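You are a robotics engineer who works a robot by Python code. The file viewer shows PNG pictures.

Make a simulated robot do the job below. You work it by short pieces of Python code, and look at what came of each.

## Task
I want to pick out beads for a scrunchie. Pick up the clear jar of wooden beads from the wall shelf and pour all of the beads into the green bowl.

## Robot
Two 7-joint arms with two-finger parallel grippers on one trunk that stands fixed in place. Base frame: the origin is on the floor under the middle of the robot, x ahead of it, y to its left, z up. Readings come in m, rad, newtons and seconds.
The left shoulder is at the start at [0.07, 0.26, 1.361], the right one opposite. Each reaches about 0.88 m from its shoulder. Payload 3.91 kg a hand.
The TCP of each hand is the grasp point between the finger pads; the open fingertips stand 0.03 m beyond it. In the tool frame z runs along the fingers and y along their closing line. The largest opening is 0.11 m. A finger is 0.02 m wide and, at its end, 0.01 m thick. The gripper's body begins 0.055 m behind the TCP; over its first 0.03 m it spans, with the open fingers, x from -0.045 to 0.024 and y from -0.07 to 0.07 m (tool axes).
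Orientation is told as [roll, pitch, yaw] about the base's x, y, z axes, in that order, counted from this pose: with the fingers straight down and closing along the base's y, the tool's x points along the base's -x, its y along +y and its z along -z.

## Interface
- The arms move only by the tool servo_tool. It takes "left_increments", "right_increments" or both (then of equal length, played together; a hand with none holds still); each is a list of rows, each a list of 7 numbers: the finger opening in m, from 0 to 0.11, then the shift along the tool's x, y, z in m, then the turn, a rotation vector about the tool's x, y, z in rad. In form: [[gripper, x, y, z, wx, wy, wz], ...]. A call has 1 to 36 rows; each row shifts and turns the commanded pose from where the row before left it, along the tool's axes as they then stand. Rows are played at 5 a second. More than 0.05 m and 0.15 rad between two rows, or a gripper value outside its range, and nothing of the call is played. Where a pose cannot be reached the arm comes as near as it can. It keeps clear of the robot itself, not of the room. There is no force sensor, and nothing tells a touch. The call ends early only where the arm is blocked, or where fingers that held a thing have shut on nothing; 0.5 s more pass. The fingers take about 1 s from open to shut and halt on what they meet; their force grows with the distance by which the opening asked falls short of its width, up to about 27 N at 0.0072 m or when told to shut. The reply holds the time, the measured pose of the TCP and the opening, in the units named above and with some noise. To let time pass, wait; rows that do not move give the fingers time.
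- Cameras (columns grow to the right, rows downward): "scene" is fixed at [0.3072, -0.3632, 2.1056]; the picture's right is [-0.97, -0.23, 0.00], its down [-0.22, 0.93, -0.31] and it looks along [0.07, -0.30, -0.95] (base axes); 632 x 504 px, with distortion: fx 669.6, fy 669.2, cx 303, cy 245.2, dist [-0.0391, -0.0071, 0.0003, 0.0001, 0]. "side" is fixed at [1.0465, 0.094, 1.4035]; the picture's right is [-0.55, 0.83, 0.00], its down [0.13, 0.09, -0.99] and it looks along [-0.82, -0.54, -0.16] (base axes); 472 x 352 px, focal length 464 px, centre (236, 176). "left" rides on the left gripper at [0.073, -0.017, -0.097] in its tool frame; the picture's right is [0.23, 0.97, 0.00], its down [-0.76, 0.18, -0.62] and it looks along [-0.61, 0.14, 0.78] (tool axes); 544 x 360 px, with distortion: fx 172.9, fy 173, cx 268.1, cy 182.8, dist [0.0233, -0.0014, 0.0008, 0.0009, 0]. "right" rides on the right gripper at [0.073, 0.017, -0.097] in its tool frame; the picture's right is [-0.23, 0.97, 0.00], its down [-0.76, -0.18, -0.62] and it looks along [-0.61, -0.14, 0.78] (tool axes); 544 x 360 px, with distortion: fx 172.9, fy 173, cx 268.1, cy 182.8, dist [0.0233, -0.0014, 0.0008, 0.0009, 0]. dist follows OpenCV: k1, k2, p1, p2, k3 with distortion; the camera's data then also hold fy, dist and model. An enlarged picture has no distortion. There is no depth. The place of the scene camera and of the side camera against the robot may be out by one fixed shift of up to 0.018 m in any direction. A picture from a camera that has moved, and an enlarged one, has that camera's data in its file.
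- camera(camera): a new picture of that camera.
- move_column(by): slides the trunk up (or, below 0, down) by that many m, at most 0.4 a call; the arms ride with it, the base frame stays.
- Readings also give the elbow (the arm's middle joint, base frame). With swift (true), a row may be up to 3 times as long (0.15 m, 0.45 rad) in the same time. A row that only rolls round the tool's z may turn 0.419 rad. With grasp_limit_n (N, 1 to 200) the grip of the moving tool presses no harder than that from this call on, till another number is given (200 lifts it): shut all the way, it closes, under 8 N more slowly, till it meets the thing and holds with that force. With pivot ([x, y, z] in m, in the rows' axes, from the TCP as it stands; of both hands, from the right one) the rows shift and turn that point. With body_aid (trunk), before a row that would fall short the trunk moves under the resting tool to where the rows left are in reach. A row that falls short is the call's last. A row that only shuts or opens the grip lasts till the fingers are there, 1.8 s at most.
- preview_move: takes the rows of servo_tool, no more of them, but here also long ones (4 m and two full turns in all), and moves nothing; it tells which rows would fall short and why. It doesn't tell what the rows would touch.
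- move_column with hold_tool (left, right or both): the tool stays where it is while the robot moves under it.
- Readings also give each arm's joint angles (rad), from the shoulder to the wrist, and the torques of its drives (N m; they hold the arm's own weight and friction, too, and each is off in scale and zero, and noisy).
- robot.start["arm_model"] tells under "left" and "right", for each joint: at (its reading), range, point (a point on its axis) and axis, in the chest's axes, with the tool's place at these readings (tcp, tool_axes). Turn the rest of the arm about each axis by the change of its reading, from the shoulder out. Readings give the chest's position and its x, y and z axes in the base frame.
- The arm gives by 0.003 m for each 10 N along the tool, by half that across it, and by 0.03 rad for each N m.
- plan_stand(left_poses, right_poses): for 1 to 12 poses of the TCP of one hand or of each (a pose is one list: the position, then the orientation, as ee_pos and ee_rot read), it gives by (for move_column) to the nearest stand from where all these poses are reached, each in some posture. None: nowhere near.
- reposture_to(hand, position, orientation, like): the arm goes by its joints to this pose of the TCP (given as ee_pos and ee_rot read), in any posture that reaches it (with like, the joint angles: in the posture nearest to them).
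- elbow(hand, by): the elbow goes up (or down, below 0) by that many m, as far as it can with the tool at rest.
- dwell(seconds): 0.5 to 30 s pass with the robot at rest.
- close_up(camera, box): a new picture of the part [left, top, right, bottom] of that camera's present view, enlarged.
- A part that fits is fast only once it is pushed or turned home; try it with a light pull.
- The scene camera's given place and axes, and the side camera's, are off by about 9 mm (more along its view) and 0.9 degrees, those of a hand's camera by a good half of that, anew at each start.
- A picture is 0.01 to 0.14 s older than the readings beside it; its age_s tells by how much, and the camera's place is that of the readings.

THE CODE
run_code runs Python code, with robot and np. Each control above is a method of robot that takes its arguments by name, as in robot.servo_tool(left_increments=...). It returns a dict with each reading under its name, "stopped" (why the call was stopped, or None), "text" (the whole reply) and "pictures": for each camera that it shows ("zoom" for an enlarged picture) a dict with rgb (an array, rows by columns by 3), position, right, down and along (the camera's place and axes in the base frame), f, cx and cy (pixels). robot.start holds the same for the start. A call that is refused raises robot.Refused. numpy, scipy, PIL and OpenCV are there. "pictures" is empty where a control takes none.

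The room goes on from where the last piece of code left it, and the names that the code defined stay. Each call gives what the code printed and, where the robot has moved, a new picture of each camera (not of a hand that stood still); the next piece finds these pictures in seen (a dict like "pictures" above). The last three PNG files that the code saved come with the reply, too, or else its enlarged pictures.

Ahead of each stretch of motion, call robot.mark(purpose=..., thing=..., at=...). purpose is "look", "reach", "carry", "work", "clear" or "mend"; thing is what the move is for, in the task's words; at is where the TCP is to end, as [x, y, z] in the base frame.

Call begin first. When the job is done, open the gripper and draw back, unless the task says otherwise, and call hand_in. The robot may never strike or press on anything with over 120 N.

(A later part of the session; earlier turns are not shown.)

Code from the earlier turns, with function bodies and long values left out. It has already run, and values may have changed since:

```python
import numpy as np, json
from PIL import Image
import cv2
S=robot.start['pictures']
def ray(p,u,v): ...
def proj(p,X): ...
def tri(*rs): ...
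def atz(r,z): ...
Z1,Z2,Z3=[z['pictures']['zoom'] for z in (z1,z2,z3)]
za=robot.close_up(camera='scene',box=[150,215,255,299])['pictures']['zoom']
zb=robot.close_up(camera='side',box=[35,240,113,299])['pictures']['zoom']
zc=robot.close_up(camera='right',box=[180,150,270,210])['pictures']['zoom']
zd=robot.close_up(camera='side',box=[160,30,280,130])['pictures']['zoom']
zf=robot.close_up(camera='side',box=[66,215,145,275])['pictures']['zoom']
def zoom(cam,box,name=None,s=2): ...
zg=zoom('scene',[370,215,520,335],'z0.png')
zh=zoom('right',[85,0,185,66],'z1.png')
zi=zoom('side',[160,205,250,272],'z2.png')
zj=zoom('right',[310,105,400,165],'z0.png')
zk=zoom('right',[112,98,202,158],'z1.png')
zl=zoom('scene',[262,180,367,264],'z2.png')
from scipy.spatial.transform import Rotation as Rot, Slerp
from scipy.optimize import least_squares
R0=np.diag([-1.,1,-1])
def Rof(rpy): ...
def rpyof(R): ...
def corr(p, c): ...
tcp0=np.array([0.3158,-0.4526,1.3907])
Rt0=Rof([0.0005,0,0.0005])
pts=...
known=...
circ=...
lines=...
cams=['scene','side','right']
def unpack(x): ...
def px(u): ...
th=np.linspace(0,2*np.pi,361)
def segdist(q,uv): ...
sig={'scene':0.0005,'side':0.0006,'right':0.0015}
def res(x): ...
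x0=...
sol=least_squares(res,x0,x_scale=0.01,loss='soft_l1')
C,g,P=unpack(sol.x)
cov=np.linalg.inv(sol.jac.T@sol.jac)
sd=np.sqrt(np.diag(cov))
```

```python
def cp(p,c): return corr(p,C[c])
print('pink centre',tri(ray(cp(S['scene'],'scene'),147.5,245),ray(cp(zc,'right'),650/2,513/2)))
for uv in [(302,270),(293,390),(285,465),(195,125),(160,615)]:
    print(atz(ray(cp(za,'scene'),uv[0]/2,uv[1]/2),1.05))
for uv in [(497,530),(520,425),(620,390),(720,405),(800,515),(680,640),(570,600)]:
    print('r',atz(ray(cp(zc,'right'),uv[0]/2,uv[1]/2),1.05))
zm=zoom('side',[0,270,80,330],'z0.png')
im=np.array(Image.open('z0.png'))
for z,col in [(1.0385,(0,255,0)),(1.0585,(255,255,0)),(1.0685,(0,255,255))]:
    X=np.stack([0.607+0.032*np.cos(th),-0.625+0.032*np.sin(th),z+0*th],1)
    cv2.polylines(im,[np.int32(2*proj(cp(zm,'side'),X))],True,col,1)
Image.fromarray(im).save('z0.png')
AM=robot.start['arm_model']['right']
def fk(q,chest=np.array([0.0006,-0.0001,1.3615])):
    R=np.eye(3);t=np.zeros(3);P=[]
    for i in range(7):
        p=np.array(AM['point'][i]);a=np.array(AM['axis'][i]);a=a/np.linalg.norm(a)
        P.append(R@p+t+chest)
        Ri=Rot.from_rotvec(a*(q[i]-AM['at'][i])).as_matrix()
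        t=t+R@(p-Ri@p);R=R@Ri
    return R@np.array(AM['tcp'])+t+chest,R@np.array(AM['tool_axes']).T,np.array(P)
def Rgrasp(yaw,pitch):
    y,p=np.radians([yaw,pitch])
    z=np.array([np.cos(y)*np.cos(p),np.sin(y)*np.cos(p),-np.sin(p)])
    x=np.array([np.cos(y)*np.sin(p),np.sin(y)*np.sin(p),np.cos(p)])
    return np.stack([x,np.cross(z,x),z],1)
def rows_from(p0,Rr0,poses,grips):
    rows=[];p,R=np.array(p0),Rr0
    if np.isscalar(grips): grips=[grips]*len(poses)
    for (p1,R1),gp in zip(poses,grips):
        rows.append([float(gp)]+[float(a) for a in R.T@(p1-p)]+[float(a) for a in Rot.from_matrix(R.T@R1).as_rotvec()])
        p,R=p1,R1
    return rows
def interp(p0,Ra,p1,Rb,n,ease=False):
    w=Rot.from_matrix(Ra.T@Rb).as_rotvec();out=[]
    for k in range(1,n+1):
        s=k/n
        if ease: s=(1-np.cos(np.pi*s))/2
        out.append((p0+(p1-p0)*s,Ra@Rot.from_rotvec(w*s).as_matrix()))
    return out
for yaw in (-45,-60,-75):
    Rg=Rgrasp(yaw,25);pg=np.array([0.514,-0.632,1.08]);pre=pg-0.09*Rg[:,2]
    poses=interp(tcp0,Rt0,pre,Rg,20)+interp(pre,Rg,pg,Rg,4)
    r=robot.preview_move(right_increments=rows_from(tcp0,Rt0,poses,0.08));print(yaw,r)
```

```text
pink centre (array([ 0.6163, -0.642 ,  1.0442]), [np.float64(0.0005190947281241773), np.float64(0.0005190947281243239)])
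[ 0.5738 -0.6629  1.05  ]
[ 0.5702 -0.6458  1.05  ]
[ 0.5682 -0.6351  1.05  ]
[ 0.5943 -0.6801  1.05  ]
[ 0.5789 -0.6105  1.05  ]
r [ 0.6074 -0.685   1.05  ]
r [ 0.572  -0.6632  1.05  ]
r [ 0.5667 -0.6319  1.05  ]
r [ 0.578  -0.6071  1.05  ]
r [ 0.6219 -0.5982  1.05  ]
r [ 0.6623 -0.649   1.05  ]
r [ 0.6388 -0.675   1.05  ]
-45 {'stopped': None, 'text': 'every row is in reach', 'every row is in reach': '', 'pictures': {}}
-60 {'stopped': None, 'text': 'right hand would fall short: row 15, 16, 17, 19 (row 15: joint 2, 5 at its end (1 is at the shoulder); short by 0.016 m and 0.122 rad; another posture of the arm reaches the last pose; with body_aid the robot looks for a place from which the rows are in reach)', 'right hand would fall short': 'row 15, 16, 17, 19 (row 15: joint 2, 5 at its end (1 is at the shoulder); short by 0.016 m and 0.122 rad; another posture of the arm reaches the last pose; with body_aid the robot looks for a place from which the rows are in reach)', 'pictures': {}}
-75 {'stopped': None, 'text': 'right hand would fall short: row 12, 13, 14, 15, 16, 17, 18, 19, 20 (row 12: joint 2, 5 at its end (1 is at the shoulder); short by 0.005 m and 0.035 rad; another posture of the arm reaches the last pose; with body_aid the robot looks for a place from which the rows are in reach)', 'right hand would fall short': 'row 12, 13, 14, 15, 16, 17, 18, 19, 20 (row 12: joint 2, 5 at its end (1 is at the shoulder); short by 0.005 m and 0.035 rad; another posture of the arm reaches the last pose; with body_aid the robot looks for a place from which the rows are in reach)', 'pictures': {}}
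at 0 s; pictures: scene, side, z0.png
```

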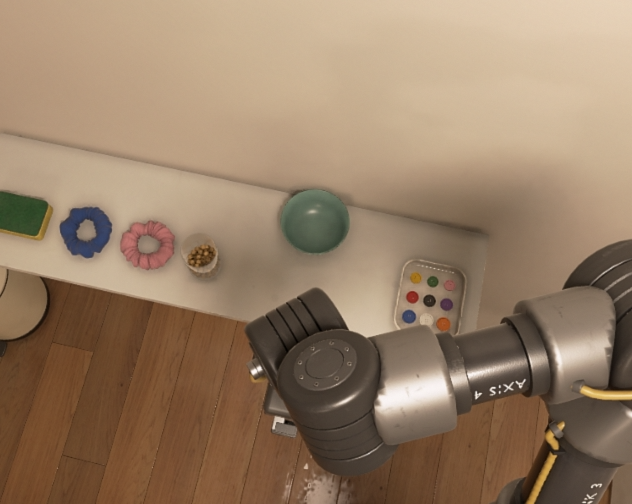

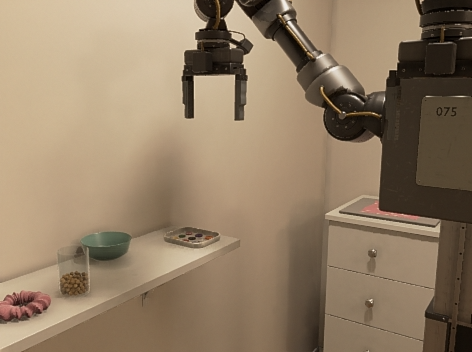

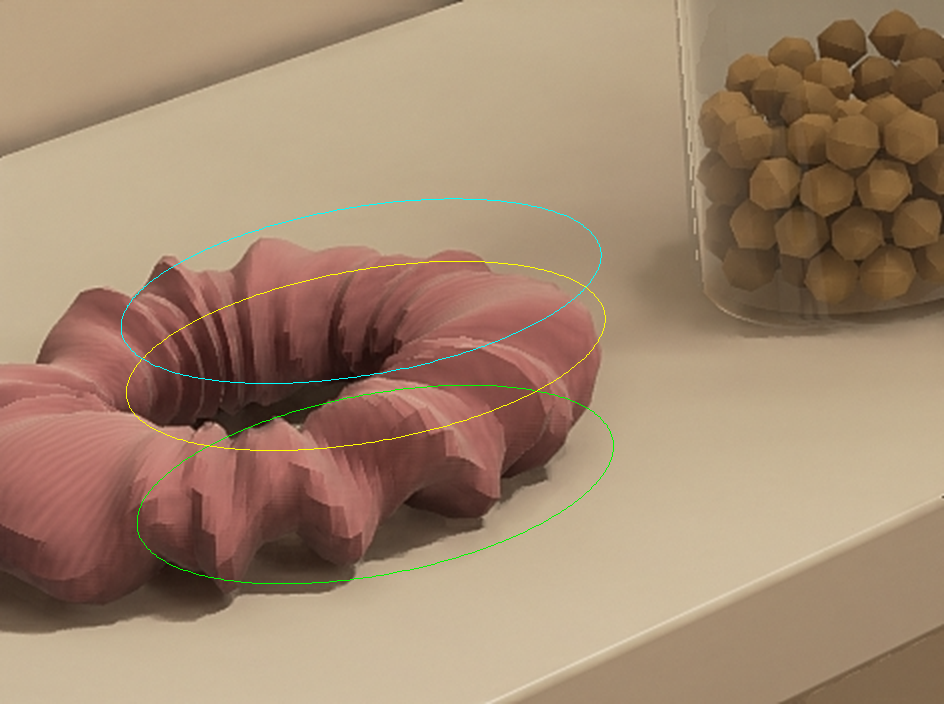

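```python
def boxpts(x,y,z,h=0.004):
    ax=[np.linspace(a,b,max(2,int(abs(b-a)/h)+1)) for a,b in (x,y,z)]
    G=np.stack(np.meshgrid(*ax,indexing='ij'),-1);m=np.ones(G.shape[:3],bool);m[1:-1,1:-1,1:-1]=False
    return G[m]
def gripper(gap):
    h=gap/2;F=[]
    for s in (1,-1):
        F+=[boxpts((-.01,.01),(s*h,s*(h+.01)),(0,.03),.002),boxpts((-.01,.01),(s*h,s*(h+.016)),(-.055,0),.002)]
    B=[boxpts((-.024,.024),(-.062,.062),(-.085,-.055)),boxpts((-.045,0),(-.025,.025),(-.102,-.058)),boxpts((-.032,.032),(-.062,.062),(-.115,-.078))]
    cam=boxpts((.058,.102),(-.003,.041),(-.13,-.085))
    W=np.concatenate([np.stack([r*np.cos(th[::10]),r*np.sin(th[::10]),z+0*th[::10]],1) for z,r in [(-.12,.04),(-.14,.04),(-.16,.05),(-.19,.06),(-.22,.06),(-.26,.065)]])
    return dict(f=np.concatenate(F),b=np.concatenate(B),c=cam,w=W)
def seg2(Pq,a,b):
    a=np.array(a);d=np.array(b)-a;t=np.clip((Pq-a)@d/(d@d),0,1);return np.linalg.norm(Pq-a-t[:,None]*d,axis=1)
def dbowl(X):
    q=np.stack([np.hypot(X[:,0]-g['bx'],X[:,1]-g['by']),X[:,2]],1)
    return np.minimum(seg2(q,(g['br']-.001,g['bz']-.001),(0.049,g['zs']+.015)),seg2(q,(0.049,g['zs']+.015),(.028,g['zs'])))-.001
def dscr(X):
    return np.hypot(np.hypot(X[:,0]-.615,X[:,1]+.642)-.034,X[:,2]-1.05)-.015
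PIT=25;DZ=0.008;HG=0.030;JH=0.082;JR=0.0284
def jarmodel(pit=PIT,dz=DZ,hg=HG):
    p=np.radians(pit);a=np.array([np.cos(p),0,-np.sin(p)]);return a,np.array([0,0,dz])+a*(JH-hg)
def jarpts(a,top):
    e1=np.cross(a,[0,1,0]);e1/=np.linalg.norm(e1);e2=np.cross(a,e1)
    return np.concatenate([top-a*s+JR*(np.outer(np.cos(th[::6]),e1)+np.outer(np.sin(th[::6]),e2)) for s in np.linspace(0,JH,42)])
for yaw in (-40,-45,-50,-55):
    Rg=Rgrasp(yaw,PIT);pg=np.array([g['jx'],g['jy'],g['zs']+HG])-DZ*Rg[:,2]
    print(yaw,pg,{k:(round(dscr(v@Rg.T+pg).min(),4),round((v@Rg.T+pg)[:,2].min()-g['zs'],4)) for k,v in gripper(0.078).items()})
def pourpose(yaw,pit,roll,s,h,a,top):
    R=Rgrasp(yaw,pit)@Rot.from_rotvec([0,0,np.radians(roll)]).as_matrix()
    A=R@a;d=A.copy();d[2]=0;d/=np.linalg.norm(d);tilt=np.arccos(A[2])
    low=d*np.cos(tilt)-np.array([0,0,1])*np.sin(tilt)
    lip=np.array([g['bx'],g['by'],g['bz']+h])-s*d
    return lip-JR*low-R@top,R,np.degrees(tilt),np.degrees(np.arctan2(d[1],d[0]))
a,top=jarmodel();M=gripper(0.056);M['j']=jarpts(a,top)
for roll in (60,70,80,85,90,95,100,105,110,120,130,140):
    out=[]
    for s in (0.015,0.02,0.025,0.03):
        for h in np.arange(0.08,-0.02,-0.001):
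            p,R,t,az=pourpose(-48,PIT,roll,s,h,a,top)
            cl={k:min(dbowl(v@R.T+p).min(),(v@R.T+p)[:,2].min()-g['zs']) for k,v in M.items()}
            if min(cl.values())<0.006:break
        out.append((s,round(h+.001,3),min(cl,key=cl.get)))
    print(roll,round(t),round(az),[(o[0],float(o[1]),o[2]) for o in out])
```

```text
-40 [ 0.5088 -0.6272  1.0718] {'f': (np.float64(0.0162), np.float64(0.0116)), 'b': (np.float64(0.1008), np.float64(0.0171)), 'c': (np.float64(0.1474), np.float64(0.1219)), 'w': (np.float64(0.1665), np.float64(0.0478))}
-45 [ 0.5092 -0.6267  1.0718] {'f': (np.float64(0.0127), np.float64(0.0116)), 'b': (np.float64(0.096), np.float64(0.0171)), 'c': (np.float64(0.1458), np.float64(0.1219)), 'w': (np.float64(0.1623), np.float64(0.0478))}
-50 [ 0.5097 -0.6263  1.0718] {'f': (np.float64(0.0095), np.float64(0.0116)), 'b': (np.float64(0.0909), np.float64(0.0171)), 'c': (np.float64(0.144), np.float64(0.1219)), 'w': (np.float64(0.1579), np.float64(0.0478))}
-55 [ 0.5102 -0.6259  1.0718] {'f': (np.float64(0.0067), np.float64(0.0116)), 'b': (np.float64(0.0856), np.float64(0.0171)), 'c': (np.float64(0.142), np.float64(0.1219)), 'w': (np.float64(0.1531), np.float64(0.0478))}
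60 54 -152 [(0.015, 0.053, 'f'), (0.02, 0.05, 'f'), (0.025, 0.047, 'f'), (0.03, 0.042, 'f')]
70 63 -154 [(0.015, 0.044, 'f'), (0.02, 0.041, 'f'), (0.025, 0.036, 'f'), (0.03, 0.033, 'f')]
80 71 -158 [(0.015, 0.036, 'f'), (0.02, 0.031, 'f'), (0.025, 0.028, 'f'), (0.03, 0.016, 'j')]
85 76 -159 [(0.015, 0.031, 'f'), (0.02, 0.027, 'f'), (0.025, 0.015, 'j'), (0.03, 0.013, 'j')]
90 80 -161 [(0.015, 0.026, 'f'), (0.02, 0.022, 'f'), (0.025, 0.012, 'j'), (0.03, 0.011, 'j')]
95 84 -163 [(0.015, 0.021, 'f'), (0.02, 0.017, 'f'), (0.025, 0.01, 'j'), (0.03, 0.009, 'j')]
100 88 -165 [(0.015, 0.017, 'f'), (0.02, 0.008, 'j'), (0.025, 0.008, 'j'), (0.03, 0.007, 'j')]
105 92 -167 [(0.015, 0.012, 'f'), (0.02, 0.005, 'j'), (0.025, 0.005, 'j'), (0.03, 0.006, 'j')]
110 96 -169 [(0.015, 0.008, 'f'), (0.02, 0.003, 'j'), (0.025, 0.003, 'j'), (0.03, 0.004, 'j')]
120 103 -174 [(0.015, -0.001, 'f'), (0.02, -0.002, 'j'), (0.025, -0.001, 'j'), (0.03, 0.001, 'j')]
130 110 180 [(0.015, -0.008, 'f'), (0.02, -0.006, 'j'), (0.025, -0.004, 'j'), (0.03, -0.003, 'j')]
140 117 173 [(0.015, -0.013, 'j'), (0.02, -0.011, 'j'), (0.025, -0.008, 'j'), (0.03, -0.006, 'j')]
at 0 s; pictures: none, as the robot has not moved
```

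```python
for yaw,py in ((-42,-45),(-45,-48),(-45,-55)):
    Rg=Rgrasp(yaw,PIT);pg=np.array([g['jx'],g['jy'],g['zs']+HG])-DZ*Rg[:,2];pre=pg-0.085*Rg[:,2]
    poses=interp(tcp0,Rt0,pre,Rg,18)+interp(pre,Rg,pg,Rg,2)+[(pg+[0,0,.05],Rg)]
    for roll,s,h in [(30,.07,.08),(60,.024,.052),(70,.024,.042),(80,.023,.032),(90,.022,.023),(100,.022,.015),(110,.022,.008),(120,.022,.004),(130,.022,.002),(140,.022,.002)]:
        poses.append(pourpose(py,PIT,roll,s,h,a,top)[:2])
    print(yaw,py,robot.preview_move(right_increments=rows_from(tcp0,Rt0,poses,0.08))['text'])
print([p for p,R in poses[-10:]])
for p,R in poses[:18]: print(p,R[:,2],R[:,0])
```

```text
-42 -45 every row is in reach
-45 -48 right hand would fall short: row 18 (row 18: joint 1, 2 at its end (1 is at the shoulder); short by 0.01 m and 0.07 rad; another posture of the arm reaches the last pose; with body_aid the robot looks for a place from which the rows are in reach)
-45 -55 right hand would fall short: row 18 (row 18: joint 1, 2 at its end (1 is at the shoulder); short by 0.01 m and 0.07 rad; another posture of the arm reaches the last pose; with body_aid the robot looks for a place from which the rows are in reach)
[array([ 0.451 , -0.6696,  1.1326]), array([ 0.4236, -0.6964,  1.1303]), array([ 0.4254, -0.7   ,  1.1293]), array([ 0.4249, -0.7047,  1.1281]), array([ 0.423 , -0.7101,  1.1276]), array([ 0.4207, -0.7157,  1.1275]), array([ 0.4171, -0.7217,  1.1275]), array([ 0.4124, -0.7278,  1.1297]), array([ 0.4068, -0.7341,  1.1327]), array([ 0.4004, -0.7402,  1.1367])]
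[ 0.3235 -0.4592  1.375 ] [-0.0258 -0.0734 -0.997 ] [-0.9931 -0.1127  0.034 ]
[ 0.3312 -0.4659  1.3593] [-0.0429 -0.1493 -0.9879] [-0.9725 -0.2205  0.0755]
[ 0.339  -0.4725  1.3435] [-0.0509 -0.2257 -0.9729] [-0.9386 -0.322   0.1239]
[ 0.3467 -0.4792  1.3278] [-0.0498 -0.3012 -0.9523] [-0.8921 -0.4153  0.178 ]
[ 0.3544 -0.4858  1.3121] [-0.0395 -0.3744 -0.9264] [-0.8339 -0.4984  0.237 ]
[ 0.3621 -0.4925  1.2964] [-0.0203 -0.4439 -0.8958] [-0.7651 -0.5699  0.2997]
[ 0.3698 -0.4991  1.2807] [ 0.0075 -0.5083 -0.8611] [-0.6869 -0.6284  0.365 ]
[ 0.3776 -0.5058  1.265 ] [ 0.0434 -0.5665 -0.8229] [-0.6009 -0.6728  0.4315]
[ 0.3853 -0.5124  1.2492] [ 0.0867 -0.6173 -0.7819] [-0.5088 -0.7023  0.4979]
[ 0.393  -0.5191  1.2335] [ 0.1366 -0.6597 -0.739 ] [-0.4122 -0.7162  0.5632]
[ 0.4007 -0.5257  1.2178] [ 0.1921 -0.693  -0.6949] [-0.3129 -0.7143  0.6259]
[ 0.4084 -0.5324  1.2021] [ 0.2521 -0.7165 -0.6504] [-0.213  -0.6967  0.685 ]
[ 0.4162 -0.539   1.1864] [ 0.3155 -0.7298 -0.6065] [-0.1142 -0.6637  0.7392]
[ 0.4239 -0.5457  1.1706] [ 0.3812 -0.7326 -0.5639] [-0.0185 -0.6159  0.7876]
[ 0.4316 -0.5523  1.1549] [ 0.4478 -0.7248 -0.5235] [ 0.0723 -0.5542  0.8292]
[ 0.4393 -0.559   1.1392] [ 0.5141 -0.7067 -0.486 ] [ 0.1565 -0.4798  0.8633]
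[ 0.447  -0.5656  1.1235] [ 0.5789 -0.6785 -0.4522] [ 0.2325 -0.3942  0.8891]
[ 0.4548 -0.5723  1.1078] [ 0.6409 -0.6409 -0.4226] [ 0.2988 -0.2988  0.9063]
at 0 s; pictures: scene, side
```

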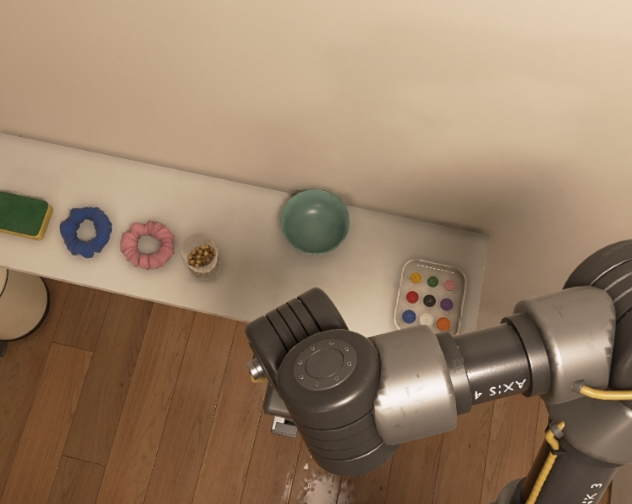

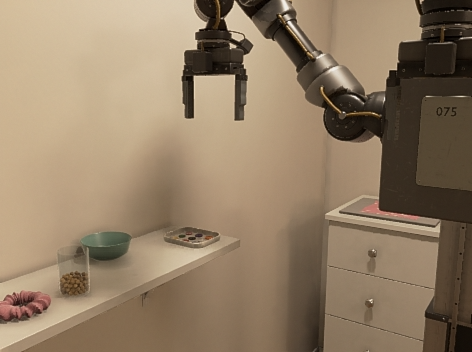

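```python
rng=np.array(AM['range']);q0=np.array(AM['at'])
def ik(p,R,qs,ez=None,w=1e-3,chest=np.array([0.0006,-0.0001,1.3615])):
    def f(q):
        t,Rr,Pp=fk(q,chest)
        r=[t-p,0.3*Rot.from_matrix(Rr@R.T).as_rotvec(),w*(q-qs)]
        if ez is not None: r.append([0.1*(Pp[3][2]-ez)])
        return np.concatenate(r)
    s=least_squares(f,np.clip(qs,rng[:,0]+1e-3,rng[:,1]-1e-3),bounds=(rng[:,0],rng[:,1]))
    return s.x,np.linalg.norm(s.fun[:6]),fk(s.x,chest)[2][3]
YAW=-42
Rg=Rgrasp(YAW,PIT);pg=np.array([g['jx'],g['jy'],g['zs']+HG])-DZ*Rg[:,2];pre=pg-0.085*Rg[:,2]
for name,(p,R) in dict(pre=(pre,Rg),grasp=(pg,Rg),pour=pourpose(-45,PIT,100,.022,.015,a,top)[:2],end=pourpose(-45,PIT,140,.022,.002,a,top)[:2]).items():
    print(name);q=np.array([-0.3,0.8,0,1.8,0,0,0 if name in('pre','grasp') else 1.5])
    for ez in (1.0,1.05,1.1,1.15,1.2,1.25,1.3,1.35,1.4,1.45):
        q,e,el=ik(p,R,q,ez);print(ez,q.round(2),round(e,4),el.round(3))
```

```text
pre
1.0 [-0.11  0.52  0.22  2.21  0.61 -1.24 -3.  ] 0.0031 [ 0.064 -0.453  1.035]
1.05 [-0.13  0.64  0.09  2.21  0.79 -1.25 -3.  ] 0.0009 [ 0.062 -0.487  1.058]
1.1 [-0.15  0.82 -0.09  2.21  0.95 -1.26 -2.89] 0.0 [ 0.062 -0.535  1.1  ]
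1.15 [-0.14  1.01 -0.27  2.21  1.04 -1.28 -2.73] 0.0 [ 0.07  -0.575  1.15 ]
1.2 [-0.07  1.17 -0.5   2.21  1.11 -1.3  -2.56] 0.0 [ 0.087 -0.603  1.2  ]
1.25 [ 0.15  1.32 -0.86  2.21  1.14 -1.32 -2.36] 0.0001 [ 0.108 -0.621  1.249]
1.3 [ 0.75  1.42 -1.58  2.21  1.08 -1.33 -2.12] 0.0002 [ 0.131 -0.629  1.297]
1.35 [ 1.65  1.4  -2.57  2.21  0.95 -1.35 -1.82] 0.0001 [ 0.153 -0.63   1.342]
1.4 [ 1.72  1.43 -2.57  2.21  0.74 -1.35 -1.67] 0.0013 [ 0.142 -0.633  1.346]
1.45 [ 1.77  1.45 -2.57  2.22  0.58 -1.35 -1.55] 0.0022 [ 0.135 -0.634  1.348]
grasp
1.0 [ 0.1   0.31  0.49  1.91  0.17 -1.04 -3.  ] 0.0001 [ 0.134 -0.389  1.01 ]
1.05 [-0.03  0.58  0.26  1.91  0.21 -1.07 -2.62] 0.0 [ 0.091 -0.475  1.049]
1.1 [-0.09  0.81  0.09  1.91  0.22 -1.09 -2.32] 0.0 [ 0.077 -0.535  1.1  ]
1.15 [-0.11  0.99 -0.07  1.91  0.21 -1.1  -2.07] 0.0 [ 0.078 -0.575  1.15 ]
1.2 [-0.08  1.15 -0.25  1.91  0.19 -1.12 -1.82] 0.0 [ 0.088 -0.603  1.2  ]
1.25 [ 0.09  1.3  -0.54  1.91  0.16 -1.13 -1.58] 0.0 [ 0.107 -0.621  1.249]
1.3 [ 0.65  1.41 -1.23  1.91  0.12 -1.14 -1.34] 0.0 [ 0.132 -0.629  1.297]
1.35 [ 1.64  1.37 -2.35  1.91  0.06 -1.14 -1.07] 0.0 [ 0.167 -0.627  1.347]
1.4 [ 1.81  1.33 -2.57  1.91  0.04 -1.14 -0.97] 0.0003 [ 0.18  -0.623  1.362]
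1.45 [ 1.82  1.33 -2.57  1.91  0.03 -1.14 -0.97] 0.0007 [ 0.181 -0.623  1.362]
pour
1.0 [ 0.18  0.33  1.07  2.   -0.77 -1.16 -0.82] 0.0002 [ 0.148 -0.408  1.021]
1.05 [-0.08  0.54  0.87  2.01 -0.65 -1.09 -0.47] 0.0 [ 0.065 -0.476  1.049]
1.1 [-0.29  0.74  0.74  2.01 -0.53 -1.05 -0.24] 0.0 [ 0.017 -0.53   1.1  ]
1.15 [-0.45  0.89  0.67  2.02 -0.42 -1.02 -0.07] 0.0 [-0.005 -0.566  1.15 ]
1.2 [-0.61  1.03  0.63  2.02 -0.32 -1.    0.08] 0.0 [-0.013 -0.593  1.2  ]
1.25 [-0.8   1.15  0.65  2.02 -0.23 -0.99  0.21] 0.0 [-0.01  -0.614  1.25 ]
1.3 [-1.08  1.28  0.76  2.02 -0.13 -0.98  0.34] 0.0 [ 0.002 -0.628  1.3  ]
1.35 [-1.15  1.3   0.8   2.02 -0.11 -0.98  0.36] 0.0003 [ 0.005 -0.63   1.309]
1.4 [-1.15  1.3   0.8   2.02 -0.11 -0.98  0.37] 0.0006 [ 0.006 -0.63   1.309]
1.45 [-1.15  1.3   0.8   2.02 -0.12 -0.98  0.37] 0.0009 [ 0.006 -0.631  1.309]
end
1.0 [ 0.21  0.39  1.18  1.95 -0.96 -1.13 -0.02] 0.0003 [ 0.153 -0.431  1.033]
1.05 [-0.01  0.53  1.01  1.96 -0.85 -1.06  0.23] 0.0 [ 0.083 -0.476  1.049]
1.1 [-0.28  0.73  0.86  1.97 -0.67 -0.98  0.48] 0.0 [ 0.017 -0.53   1.1  ]
1.15 [-0.47  0.87  0.79  1.97 -0.54 -0.94  0.64] 0.0 [-0.013 -0.564  1.15 ]
1.2 [-0.66  1.    0.76  1.98 -0.42 -0.92  0.78] 0.0 [-0.026 -0.59   1.2  ]
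1.25 [-0.87  1.11  0.79  1.98 -0.3  -0.9   0.9 ] 0.0 [-0.027 -0.609  1.25 ]
1.3 [-1.15  1.22  0.88  1.98 -0.19 -0.89  1.02] 0.0 [-0.019 -0.624  1.3  ]
1.35 [-1.15  1.22  0.89  1.98 -0.19 -0.89  1.03] 0.0003 [-0.019 -0.624  1.301]
1.4 [-1.15  1.22  0.89  1.98 -0.19 -0.89  1.03] 0.0006 [-0.018 -0.624  1.301]
1.45 [-1.15  1.22  0.89  1.98 -0.19 -0.89  1.03] 0.0009 [-0.018 -0.624  1.301]
at 0 s; pictures: none, as the robot has not moved
```

```python
for dzc in (0,-0.15):
  ch=np.array([0.0006,-0.0001,1.3615+dzc])
  for name,(p,R) in dict(pre=(pre,Rg),grasp=(pg,Rg),pour=pourpose(-45,PIT,100,.022,.015,a,top)[:2],end=pourpose(-45,PIT,140,.022,.002,a,top)[:2]).items():
    print(dzc,name);q=np.array([0,2.2,-0.8,2,-0.5,-1,0 if name in('pre','grasp') else 1.5])
    for ez in (1.6,1.55,1.5,1.45,1.4,1.35):
        q,e,el=ik(p,R,q,ez+dzc,chest=ch);print(ez,q.round(2),round(e,4),el.round(3))
```

```text
0 pre
1.6 [-1.02  2.47 -0.13  2.21 -0.63 -1.31  0.46] 0.005 [ 0.338 -0.498  1.488]
1.55 [-1.06  2.48 -0.08  2.21 -0.79 -1.31  0.6 ] 0.0036 [ 0.344 -0.494  1.481]
1.5 [-1.1   2.5  -0.04  2.21 -0.97 -1.31  0.79] 0.0017 [ 0.355 -0.487  1.471]
1.45 [-1.09  2.28  0.18  2.21 -1.13 -1.33  0.64] 0.0001 [ 0.308 -0.542  1.451]
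1.4 [-1.1   1.97  0.46  2.21 -1.03 -1.36  0.13] 0.0017 [ 0.226 -0.603  1.409]
1.35 [-1.15  1.79  0.6   2.22 -0.74 -1.37 -0.34] 0.0035 [ 0.173 -0.625  1.379]
0 grasp
1.6 [ 1.82  1.33 -2.57  1.91  0.   -1.15 -0.94] 0.0021 [ 0.182 -0.623  1.364]
1.55 [ 1.82  1.33 -2.57  1.91  0.01 -1.15 -0.95] 0.0016 [ 0.182 -0.623  1.363]
1.5 [ 1.82  1.33 -2.57  1.91  0.02 -1.14 -0.96] 0.0012 [ 0.181 -0.623  1.363]
1.45 [ 1.82  1.33 -2.57  1.91  0.03 -1.14 -0.97] 0.0007 [ 0.181 -0.623  1.362]
1.4 [ 1.81  1.33 -2.57  1.91  0.04 -1.14 -0.97] 0.0003 [ 0.18  -0.623  1.362]
1.35 [ 1.69  1.36 -2.41  1.91  0.06 -1.14 -1.05] 0.0 [ 0.17  -0.626  1.35 ]
0 pour
1.6 [-0.81  2.3  -0.7   2.02  0.51 -1.04  1.25] 0.0012 [ 0.26  -0.554  1.509]
1.55 [-0.81  2.31 -0.7   2.01  0.52 -1.04  1.25] 0.0005 [ 0.26  -0.554  1.508]
1.5 [-0.65  2.16 -0.65  2.02  0.43 -1.02  1.09] 0.0 [ 0.207 -0.586  1.501]
1.45 [-0.17  1.88 -0.75  2.02  0.22 -0.99  0.79] 0.0 [ 0.108 -0.627  1.451]
1.4 [ 0.53  1.76 -1.23  2.02  0.09 -0.98  0.62] 0.0 [ 0.059 -0.637  1.402]
1.35 [ 1.49  1.76 -2.    2.02 -0.02 -0.98  0.48] 0.0 [ 0.025 -0.637  1.353]
0 end
1.6 [-0.72  2.25 -0.8   1.97  0.58 -0.96  1.87] 0.0011 [ 0.233 -0.568  1.513]
1.55 [-0.73  2.25 -0.8   1.97  0.59 -0.96  1.87] 0.0005 [ 0.234 -0.568  1.512]
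1.5 [-0.47  2.09 -0.78  1.98  0.44 -0.92  1.68] 0.0 [ 0.167 -0.6    1.501]
1.45 [ 0.11  1.87 -0.99  1.98  0.21 -0.89  1.44] 0.0 [ 0.077 -0.629  1.451]
1.4 [ 0.83  1.8  -1.48  1.98  0.06 -0.88  1.28] 0.0 [ 0.03  -0.635  1.402]
1.35 [ 1.54  1.83 -1.99  1.98 -0.07 -0.88  1.15] 0.0 [-0.    -0.633  1.351]
-0.15 pre
1.6 [-0.43  2.4  -0.13  2.37 -0.86 -1.    0.29] 0.0 [ 0.213 -0.518  1.451]
1.55 [-0.43  2.19  0.11  2.38 -1.21 -0.99  0.33] 0.0 [ 0.192 -0.566  1.4  ]
1.5 [-0.51  2.03  0.36  2.38 -1.47 -0.97  0.35] 0.0001 [ 0.183 -0.594  1.352]
1.45 [-0.51  2.01  0.37  2.38 -1.47 -0.97  0.32] 0.0017 [ 0.179 -0.598  1.346]
1.4 [-0.5   1.98  0.39  2.37 -1.47 -0.97  0.29] 0.0034 [ 0.174 -0.602  1.34 ]
1.35 [-0.5   1.96  0.4   2.37 -1.47 -0.97  0.25] 0.0052 [ 0.169 -0.606  1.333]
-0.15 grasp
1.6 [-0.65  2.57 -0.39  2.09 -0.22 -0.9   0.04] 0.0001 [ 0.28  -0.476  1.443]
1.55 [-0.52  2.25 -0.13  2.08 -0.53 -0.93 -0.15] 0.0 [ 0.213 -0.557  1.4  ]
1.5 [-0.48  2.04  0.06  2.07 -0.72 -0.96 -0.27] 0.0 [ 0.178 -0.597  1.35 ]
1.45 [-0.53  1.87  0.29  2.07 -0.88 -0.99 -0.37] 0.0 [ 0.157 -0.619  1.3  ]
1.4 [-0.81  1.73  0.72  2.06 -1.02 -1.03 -0.46] 0.0 [ 0.145 -0.63   1.251]
1.35 [-1.15  1.69  1.14  2.06 -1.08 -1.04 -0.5 ] 0.0003 [ 0.141 -0.633  1.229]
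-0.15 pour
1.6 [-0.04  2.31 -0.72  2.13 -0.16 -0.76  1.29] 0.0 [ 0.103 -0.554  1.45 ]
1.55 [ 0.2   2.14 -0.67  2.13 -0.41 -0.77  1.2 ] 0.0 [ 0.057 -0.589  1.4  ]
1.5 [ 0.43  2.01 -0.69  2.12 -0.62 -0.79  1.13] 0.0 [ 0.032 -0.611  1.35 ]
1.45 [ 0.73  1.89 -0.79  2.12 -0.8  -0.81  1.08] 0.0 [ 0.021 -0.626  1.3  ]
1.4 [ 1.16  1.81 -1.05  2.11 -0.98 -0.83  1.02] 0.0 [ 0.019 -0.634  1.251]
1.35 [ 1.82  1.77 -1.53  2.1  -1.16 -0.86  0.97] 0.0 [ 0.026 -0.637  1.202]
-0.15 end
1.6 [ 0.05  2.31 -0.83  2.08 -0.07 -0.68  1.89] 0.0 [ 0.08  -0.556  1.45 ]
1.55 [ 0.31  2.16 -0.8   2.07 -0.33 -0.69  1.79] 0.0 [ 0.033 -0.587  1.4  ]
1.5 [ 0.57  2.04 -0.83  2.07 -0.53 -0.7   1.72] 0.0 [ 0.007 -0.608  1.35 ]
1.45 [ 0.87  1.95 -0.93  2.06 -0.71 -0.73  1.65] 0.0 [-0.005 -0.621  1.3  ]
1.4 [ 1.26  1.87 -1.14  2.05 -0.88 -0.75  1.59] 0.0 [-0.007 -0.63   1.251]
1.35 [ 1.77  1.84 -1.46  2.05 -1.06 -0.79  1.53] 0.0 [ 0.001 -0.633  1.201]
at 0 s; pictures: none, as the robot has not moved
```

```python
robot.mark(purpose='reach',thing='clear jar of wooden beads',at=[float(v) for v in pg])
r=robot.move_column(by=-0.17);print(r['text'])
def cur(r): return np.array(r['right_ee_pos']),Rof(r['right_ee_rot'])
p1,R1=cur(r)
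def prof(n,acc=0.25):
    t=(np.arange(n)+0.5)/n;v=np.minimum(1,np.minimum(t,1-t)/acc);return np.cumsum(v)/v.sum()
def path(p0,Ra,p1,Rb,n,acc=0.25):
    w=Rot.from_matrix(Ra.T@Rb).as_rotvec()
    return [(p0+(p1-p0)*s,Ra@Rot.from_rotvec(w*s).as_matrix()) for s in prof(n,acc)]
poses=path(p1,R1,pre,Rg,23,0.2)
rows=rows_from(p1,R1,poses,0.08);print(np.linalg.norm(np.array(rows)[:,4:],axis=1).max())
G=np.concatenate(list(gripper(0.11).values()))
print([round((G@R.T+p)[:,2].min()-g['zs'],3) for p,R in poses])
print([round(np.hypot(*((G@R.T+p)[:,:2]-[g['jx'],g['jy']]).T).min()-JR,3) for p,R in poses])
allp=poses+interp(pre,Rg,pg,Rg,2)+[(pg+[0,0,.05],Rg)]
for roll,s,h in [(30,.07,.08),(60,.024,.052),(80,.023,.032),(100,.022,.015),(120,.022,.004),(140,.022,.002)]:
    allp.append(pourpose(-45,PIT,roll,s,h,a,top)[:2])
print(robot.preview_move(right_increments=rows_from(p1,R1,allp,0.08))['text'])
```

```text
clock: 2.7
left_ee_pos: [0.3855, -0.0273, 1.2084]
left_ee_rot: [0.001, 0.0, 0.0]
left_finger_gap: 0.11
left_joint angles: [2.543, -0.033, -1.838, 1.759, -1.025, 0.892, -2.796]
left_joint torques: [14.23, 7.8, 4.23, -4.85, 0.05, -0.14, 0.09]
left_elbow: [0.2922, 0.2188, 1.4962]
right_ee_pos: [0.3156, -0.4513, 1.2222]
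right_ee_rot: [0.001, -0.002, 0.001]
right_finger_gap: 0.1101
right_joint angles: [0.12, 2.396, 0.232, 2.135, -1.319, 0.866, 2.302]
right_joint torques: [6.95, 11.99, 4.86, -5.67, 0.11, -0.12, -0.03]
right_elbow: [0.0668, -0.5117, 1.477]
trunk travel left (down, up): [-0.701, 0.239]
chest position: [0.0001, 0.0006, 1.191]
chest axes: [[1.0, 0.0, 0.0001], [0.0, 1.0, 0.0], [-0.0001, 0.0, 1.0]]
0.13711060597580352
[np.float64(0.153), np.float64(0.149), np.float64(0.143), np.float64(0.135), np.float64(0.125), np.float64(0.115), np.float64(0.106), np.float64(0.097), np.float64(0.09), np.float64(0.082), np.float64(0.076), np.float64(0.07), np.float64(0.066), np.float64(0.061), np.float64(0.058), np.float64(0.055), np.float64(0.053), np.float64(0.051), np.float64(0.049), np.float64(0.049), np.float64(0.048), np.float64(0.048), np.float64(0.048)]
[np.float64(0.175), np.float64(0.171), np.float64(0.166), np.float64(0.159), np.float64(0.149), np.float64(0.136), np.float64(0.124), np.float64(0.112), np.float64(0.101), np.float64(0.091), np.float64(0.081), np.float64(0.072), np.float64(0.064), np.float64(0.058), np.float64(0.055), np.float64(0.053), np.float64(0.051), np.float64(0.049), np.float64(0.049), np.float64(0.048), np.float64(0.048), np.float64(0.048), np.float64(0.048)]
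every row is in reach
at 3 s; pictures: scene, right, left, side
```

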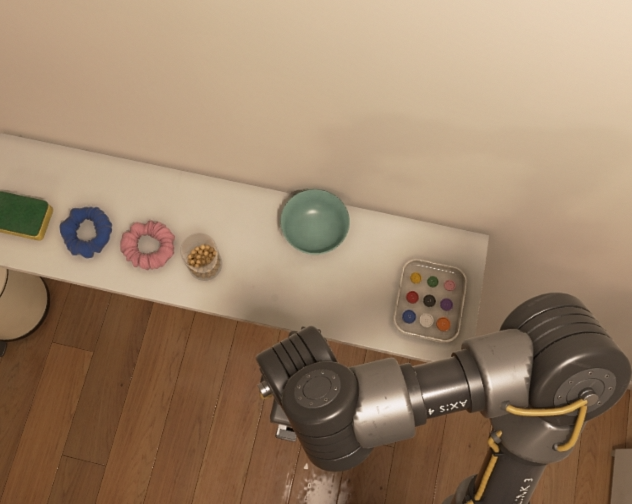

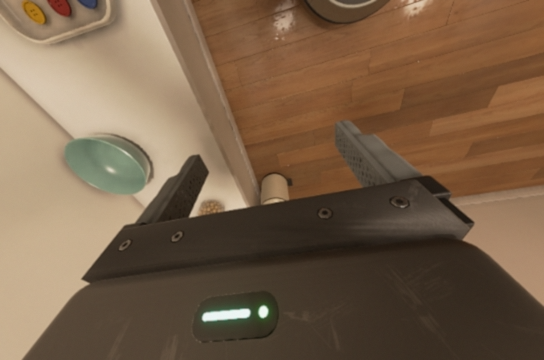

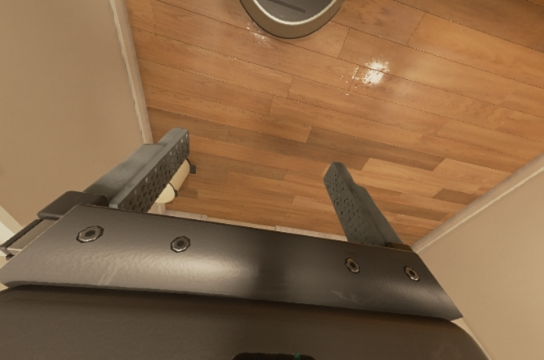

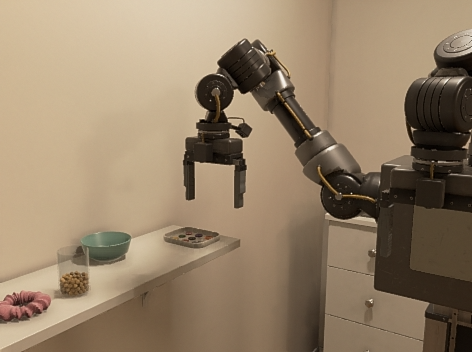

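```python
zn=zoom('right',[55,125,165,200],'z0.png');zo=zoom('right',[10,0,110,66],'z1.png');zp=zoom('side',[170,140,270,215],'z2.png')
tcp1,Rt1=p1,R1
robot.mark(purpose='reach',thing='clear jar of wooden beads',at=[float(v) for v in pg])
grips=[0.11]*4+[0.10,0.09]+[0.08]*(len(poses)-6)
r=robot.servo_tool(right_increments=rows_from(p1,R1,poses,grips));print(r['text']);print(pre,rpyof(Rg))
```

```text
clock: 7.9
left_ee_pos: [0.3853, -0.0277, 1.207]
left_ee_rot: [0.001, 0.0, 0.0]
left_finger_gap: 0.11
left_joint angles: [2.541, -0.033, -1.838, 1.759, -1.025, 0.89, -2.796]
left_joint torques: [15.18, 7.05, 4.13, -5.1, -0.05, -0.04, 0.03]
left_elbow: [0.2922, 0.2188, 1.4962]
right_ee_pos: [0.4524, -0.5763, 1.1082]
right_ee_rot: [-0.003, 1.134, 2.405]
right_finger_gap: 0.08
right_joint angles: [-0.344, 2.222, 0.059, 2.374, -1.15, -0.927, 0.279]
right_joint torques: [14.03, 13.9, 5.32, -2.54, -0.42, -1.04, -0.02]
right_elbow: [0.176, -0.5626, 1.4011]
right joints allow a turn about the tool's z of: [2.618, -3.316]
trunk travel left (down, up): [-0.701, 0.239]
chest position: [0.0005, 0.0006, 1.1913]
chest axes: [[1.0, 0.0, -0.0003], [0.0, 1.0, 0.0], [0.0003, 0.0, 1.0]]
[ 0.4517 -0.5755  1.1078] [0.     1.1345 2.4086]
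at 8 s; pictures: scene, right, side, z0.png, z1.png, z2.png
```

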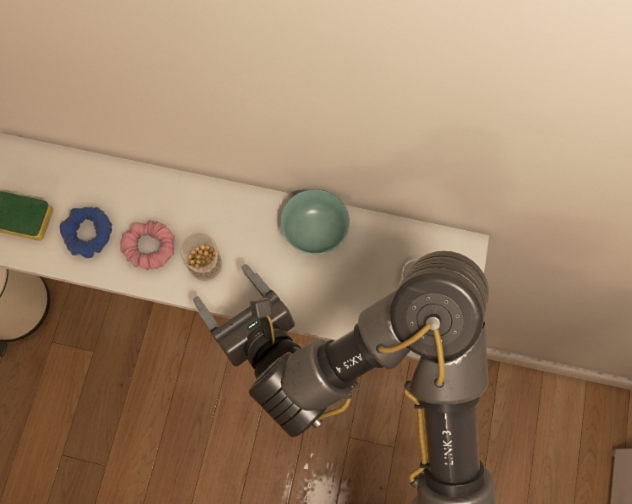

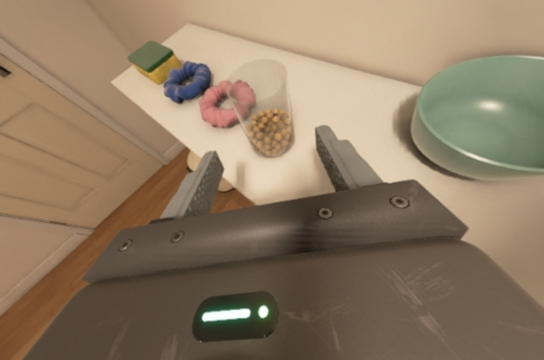

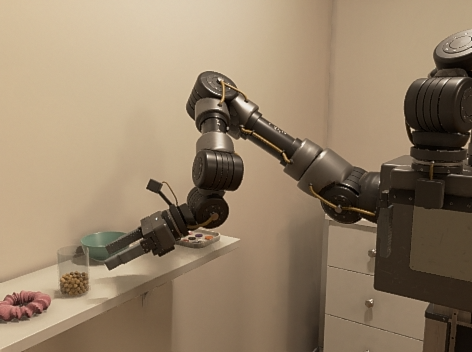

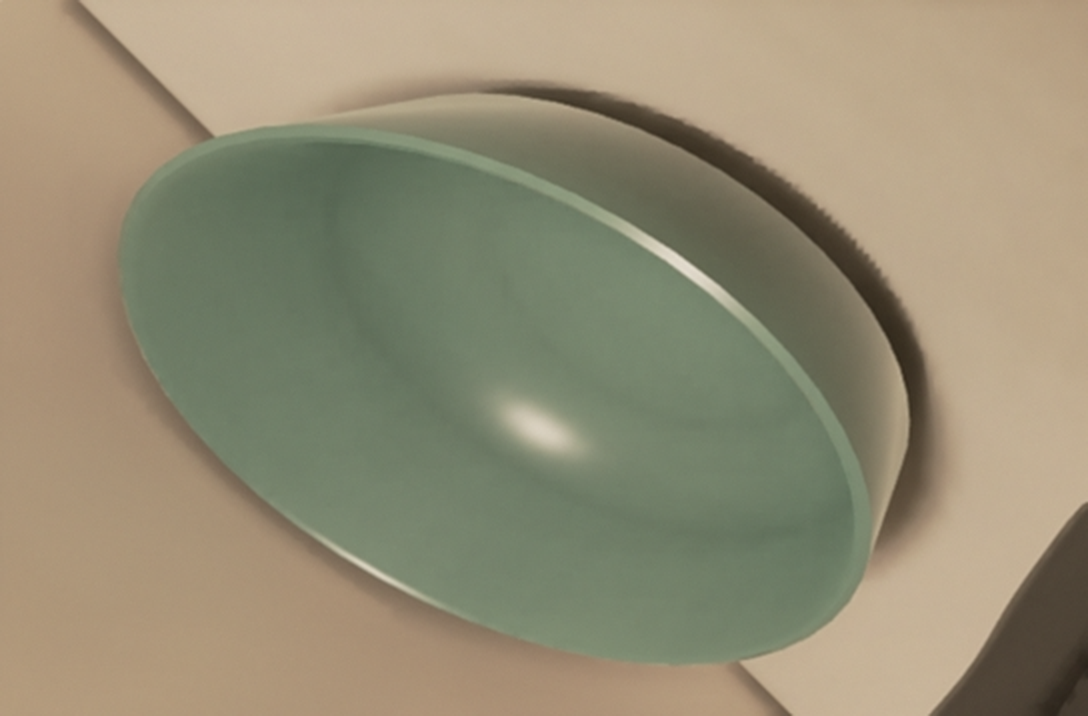

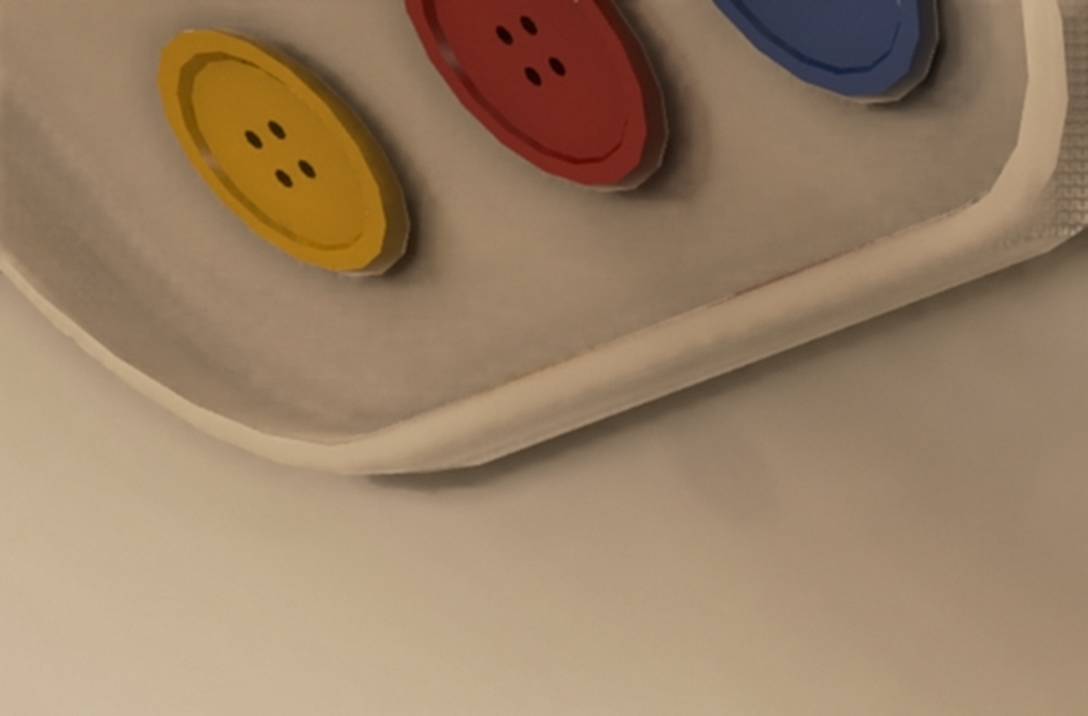

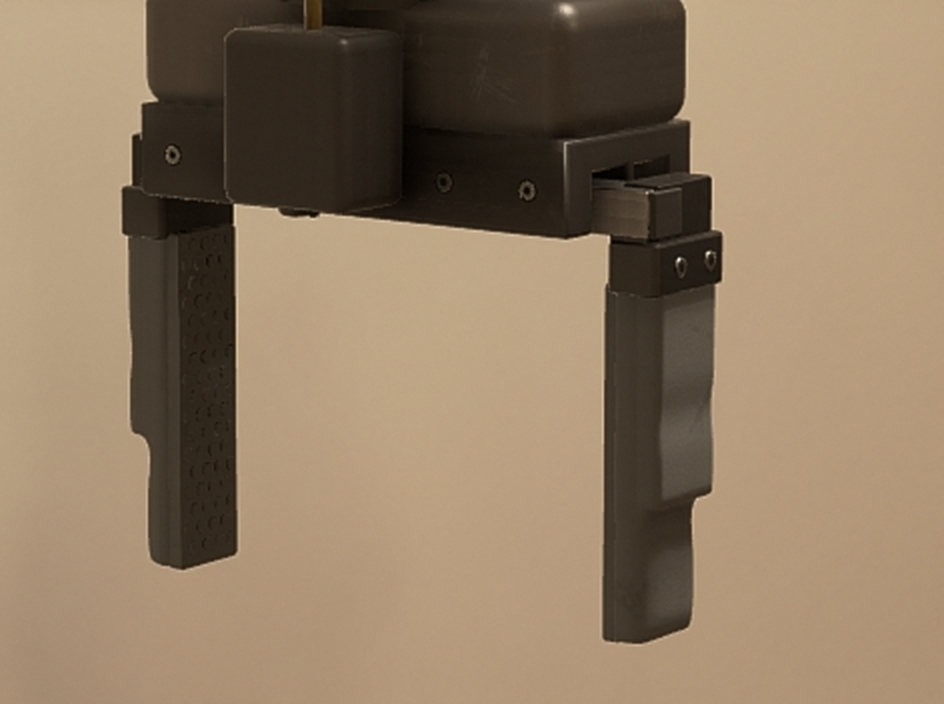

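```python
tcp2,Rt2=cur(r)
def circle(c,rad,ax=(0,0,1)):
    ax=np.array(ax,float);e1=np.cross(ax,[0.3,1,0.1]);e1/=np.linalg.norm(e1);e2=np.cross(ax,e1)
    return np.array(c)+rad*(np.outer(np.cos(th),e1)+np.outer(np.sin(th),e2))
def overlay(p,cam,name,curves=(),points=()):
    im=np.array(Image.fromarray(p['rgb']).resize((p['rgb'].shape[1]*2,p['rgb'].shape[0]*2),Image.LANCZOS));q=cp(p,cam)
    for X in curves:
        for u in (2*proj(q,X[::6])+0.5): cv2.circle(im,(int(round(u[0])),int(round(u[1]))),1,(0,0,255),-1)
    for X in points:
        u=2*proj(q,X)[0]+0.5;cv2.circle(im,(int(round(u[0])),int(round(u[1]))),2,(255,0,0),-1)
    Image.fromarray(im).save(name)
def tips(p,R,gap): return [p+R@[sx*0.01,sy*gap/2,0.03] for sx in (1,-1) for sy in (1,-1)]
cv=[circle([g['jx'],g['jy'],g['jzt']],g['jr']),circle([g['jx'],g['jy'],g['zs']],g['jrb']),circle([g['bx'],g['by'],g['bz']],g['br'])]
zq=zoom('right',[185,50,345,170]);overlay(zq,'right','z0.png',cv,tips(tcp2,Rt2,.08))
zr=zoom('scene',[170,225,275,309]);overlay(zr,'scene','z1.png',cv,tips(tcp2,Rt2,.08))
zs_=zoom('side',[50,222,150,300]);overlay(zs_,'side','z2.png',cv,tips(tcp2,Rt2,.08))
for p,c in ((zq,'right'),(zr,'scene'),(zs_,'side')): print(2*proj(cp(p,c),np.array(tips(tcp2,Rt2,.08)))+.5)
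```

```text
[[828.2258 457.9986]
 [225.1437 591.7279]
 [839.063  599.5352]
 [283.6928 711.8992]]
[[837.7086 479.4241]
 [318.6799 821.6505]
 [883.4866 567.3583]
 [372.6588 905.8465]]
[[497.5333 248.4352]
 [484.6304 373.5073]
 [540.9971 324.5748]
 [532.105  455.7927]]
at 8 s; pictures: z0.png, z1.png, z2.png
```

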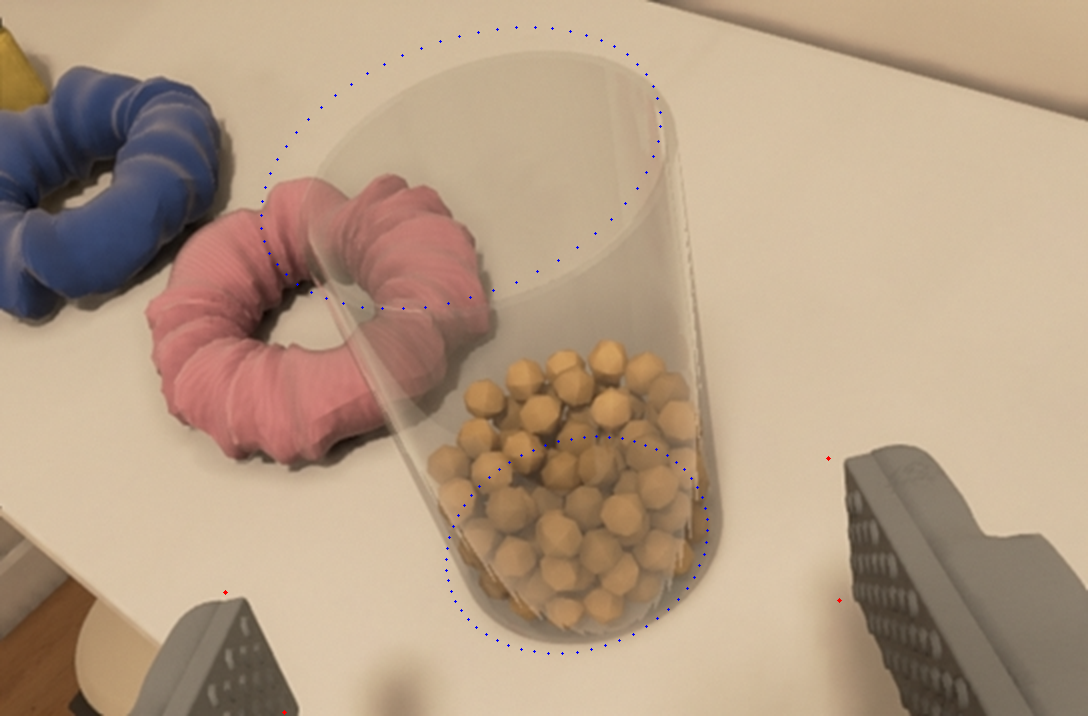

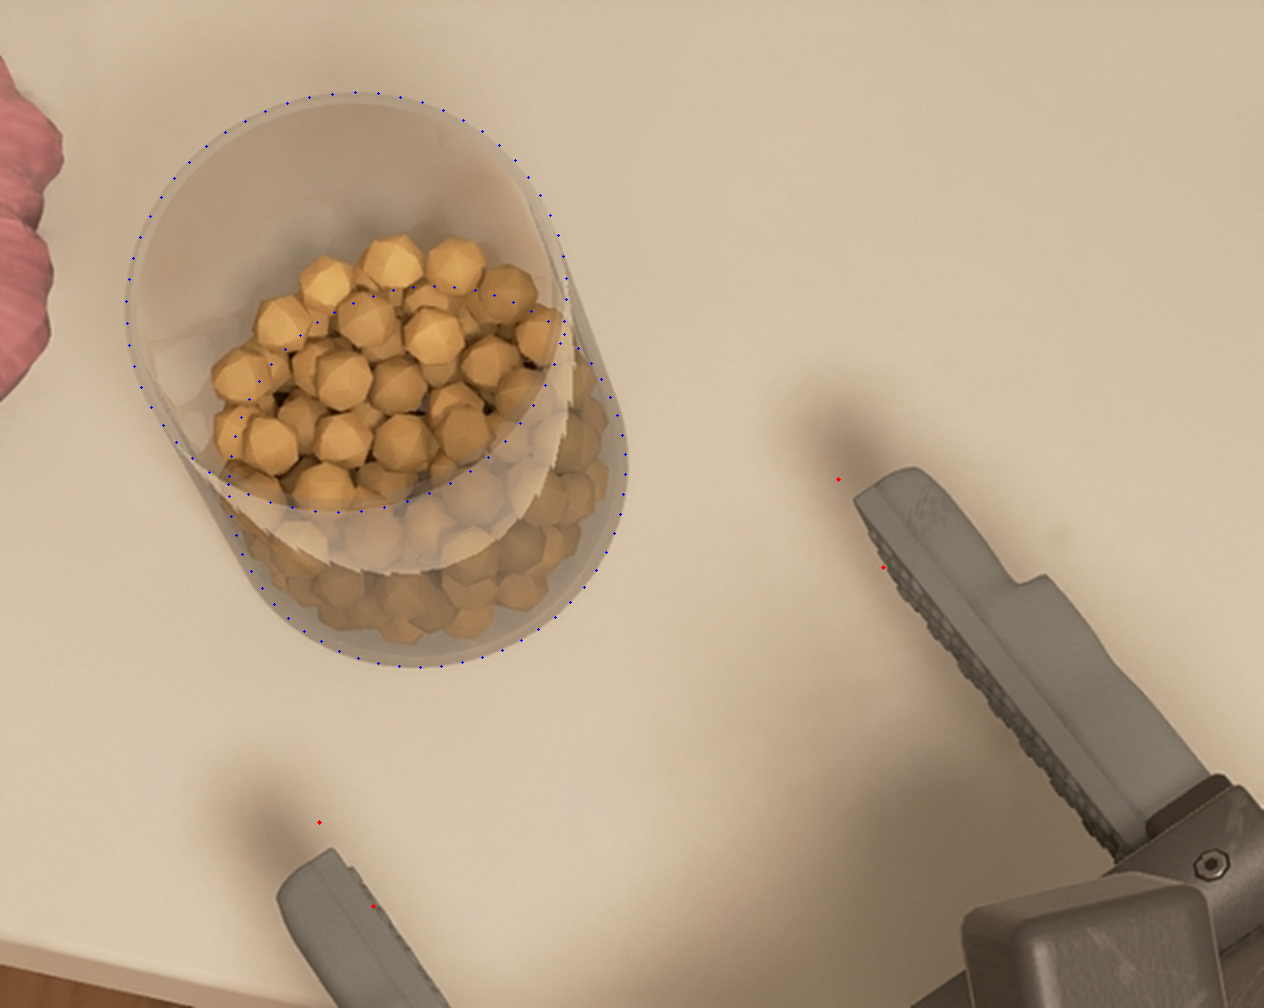

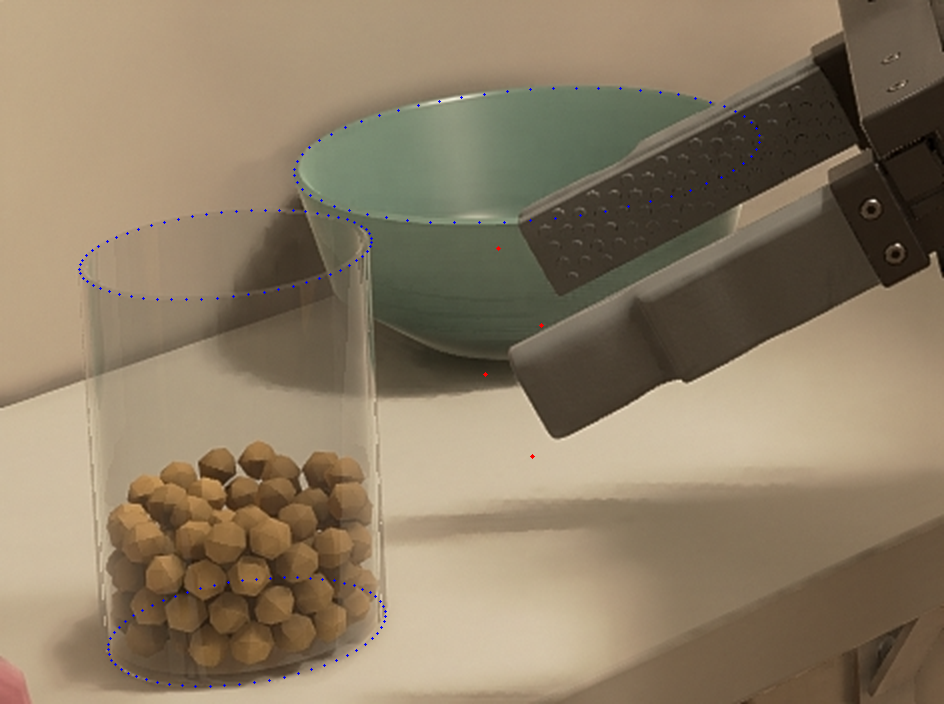

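```python
zt=zoom('right',[395,45,544,185],'z0.png')
print(robot.camera(camera='right').keys())
```

```text
dict_keys(['stopped', 'text', 'taken', 'pictures'])
at 8 s; pictures: z0.png
```

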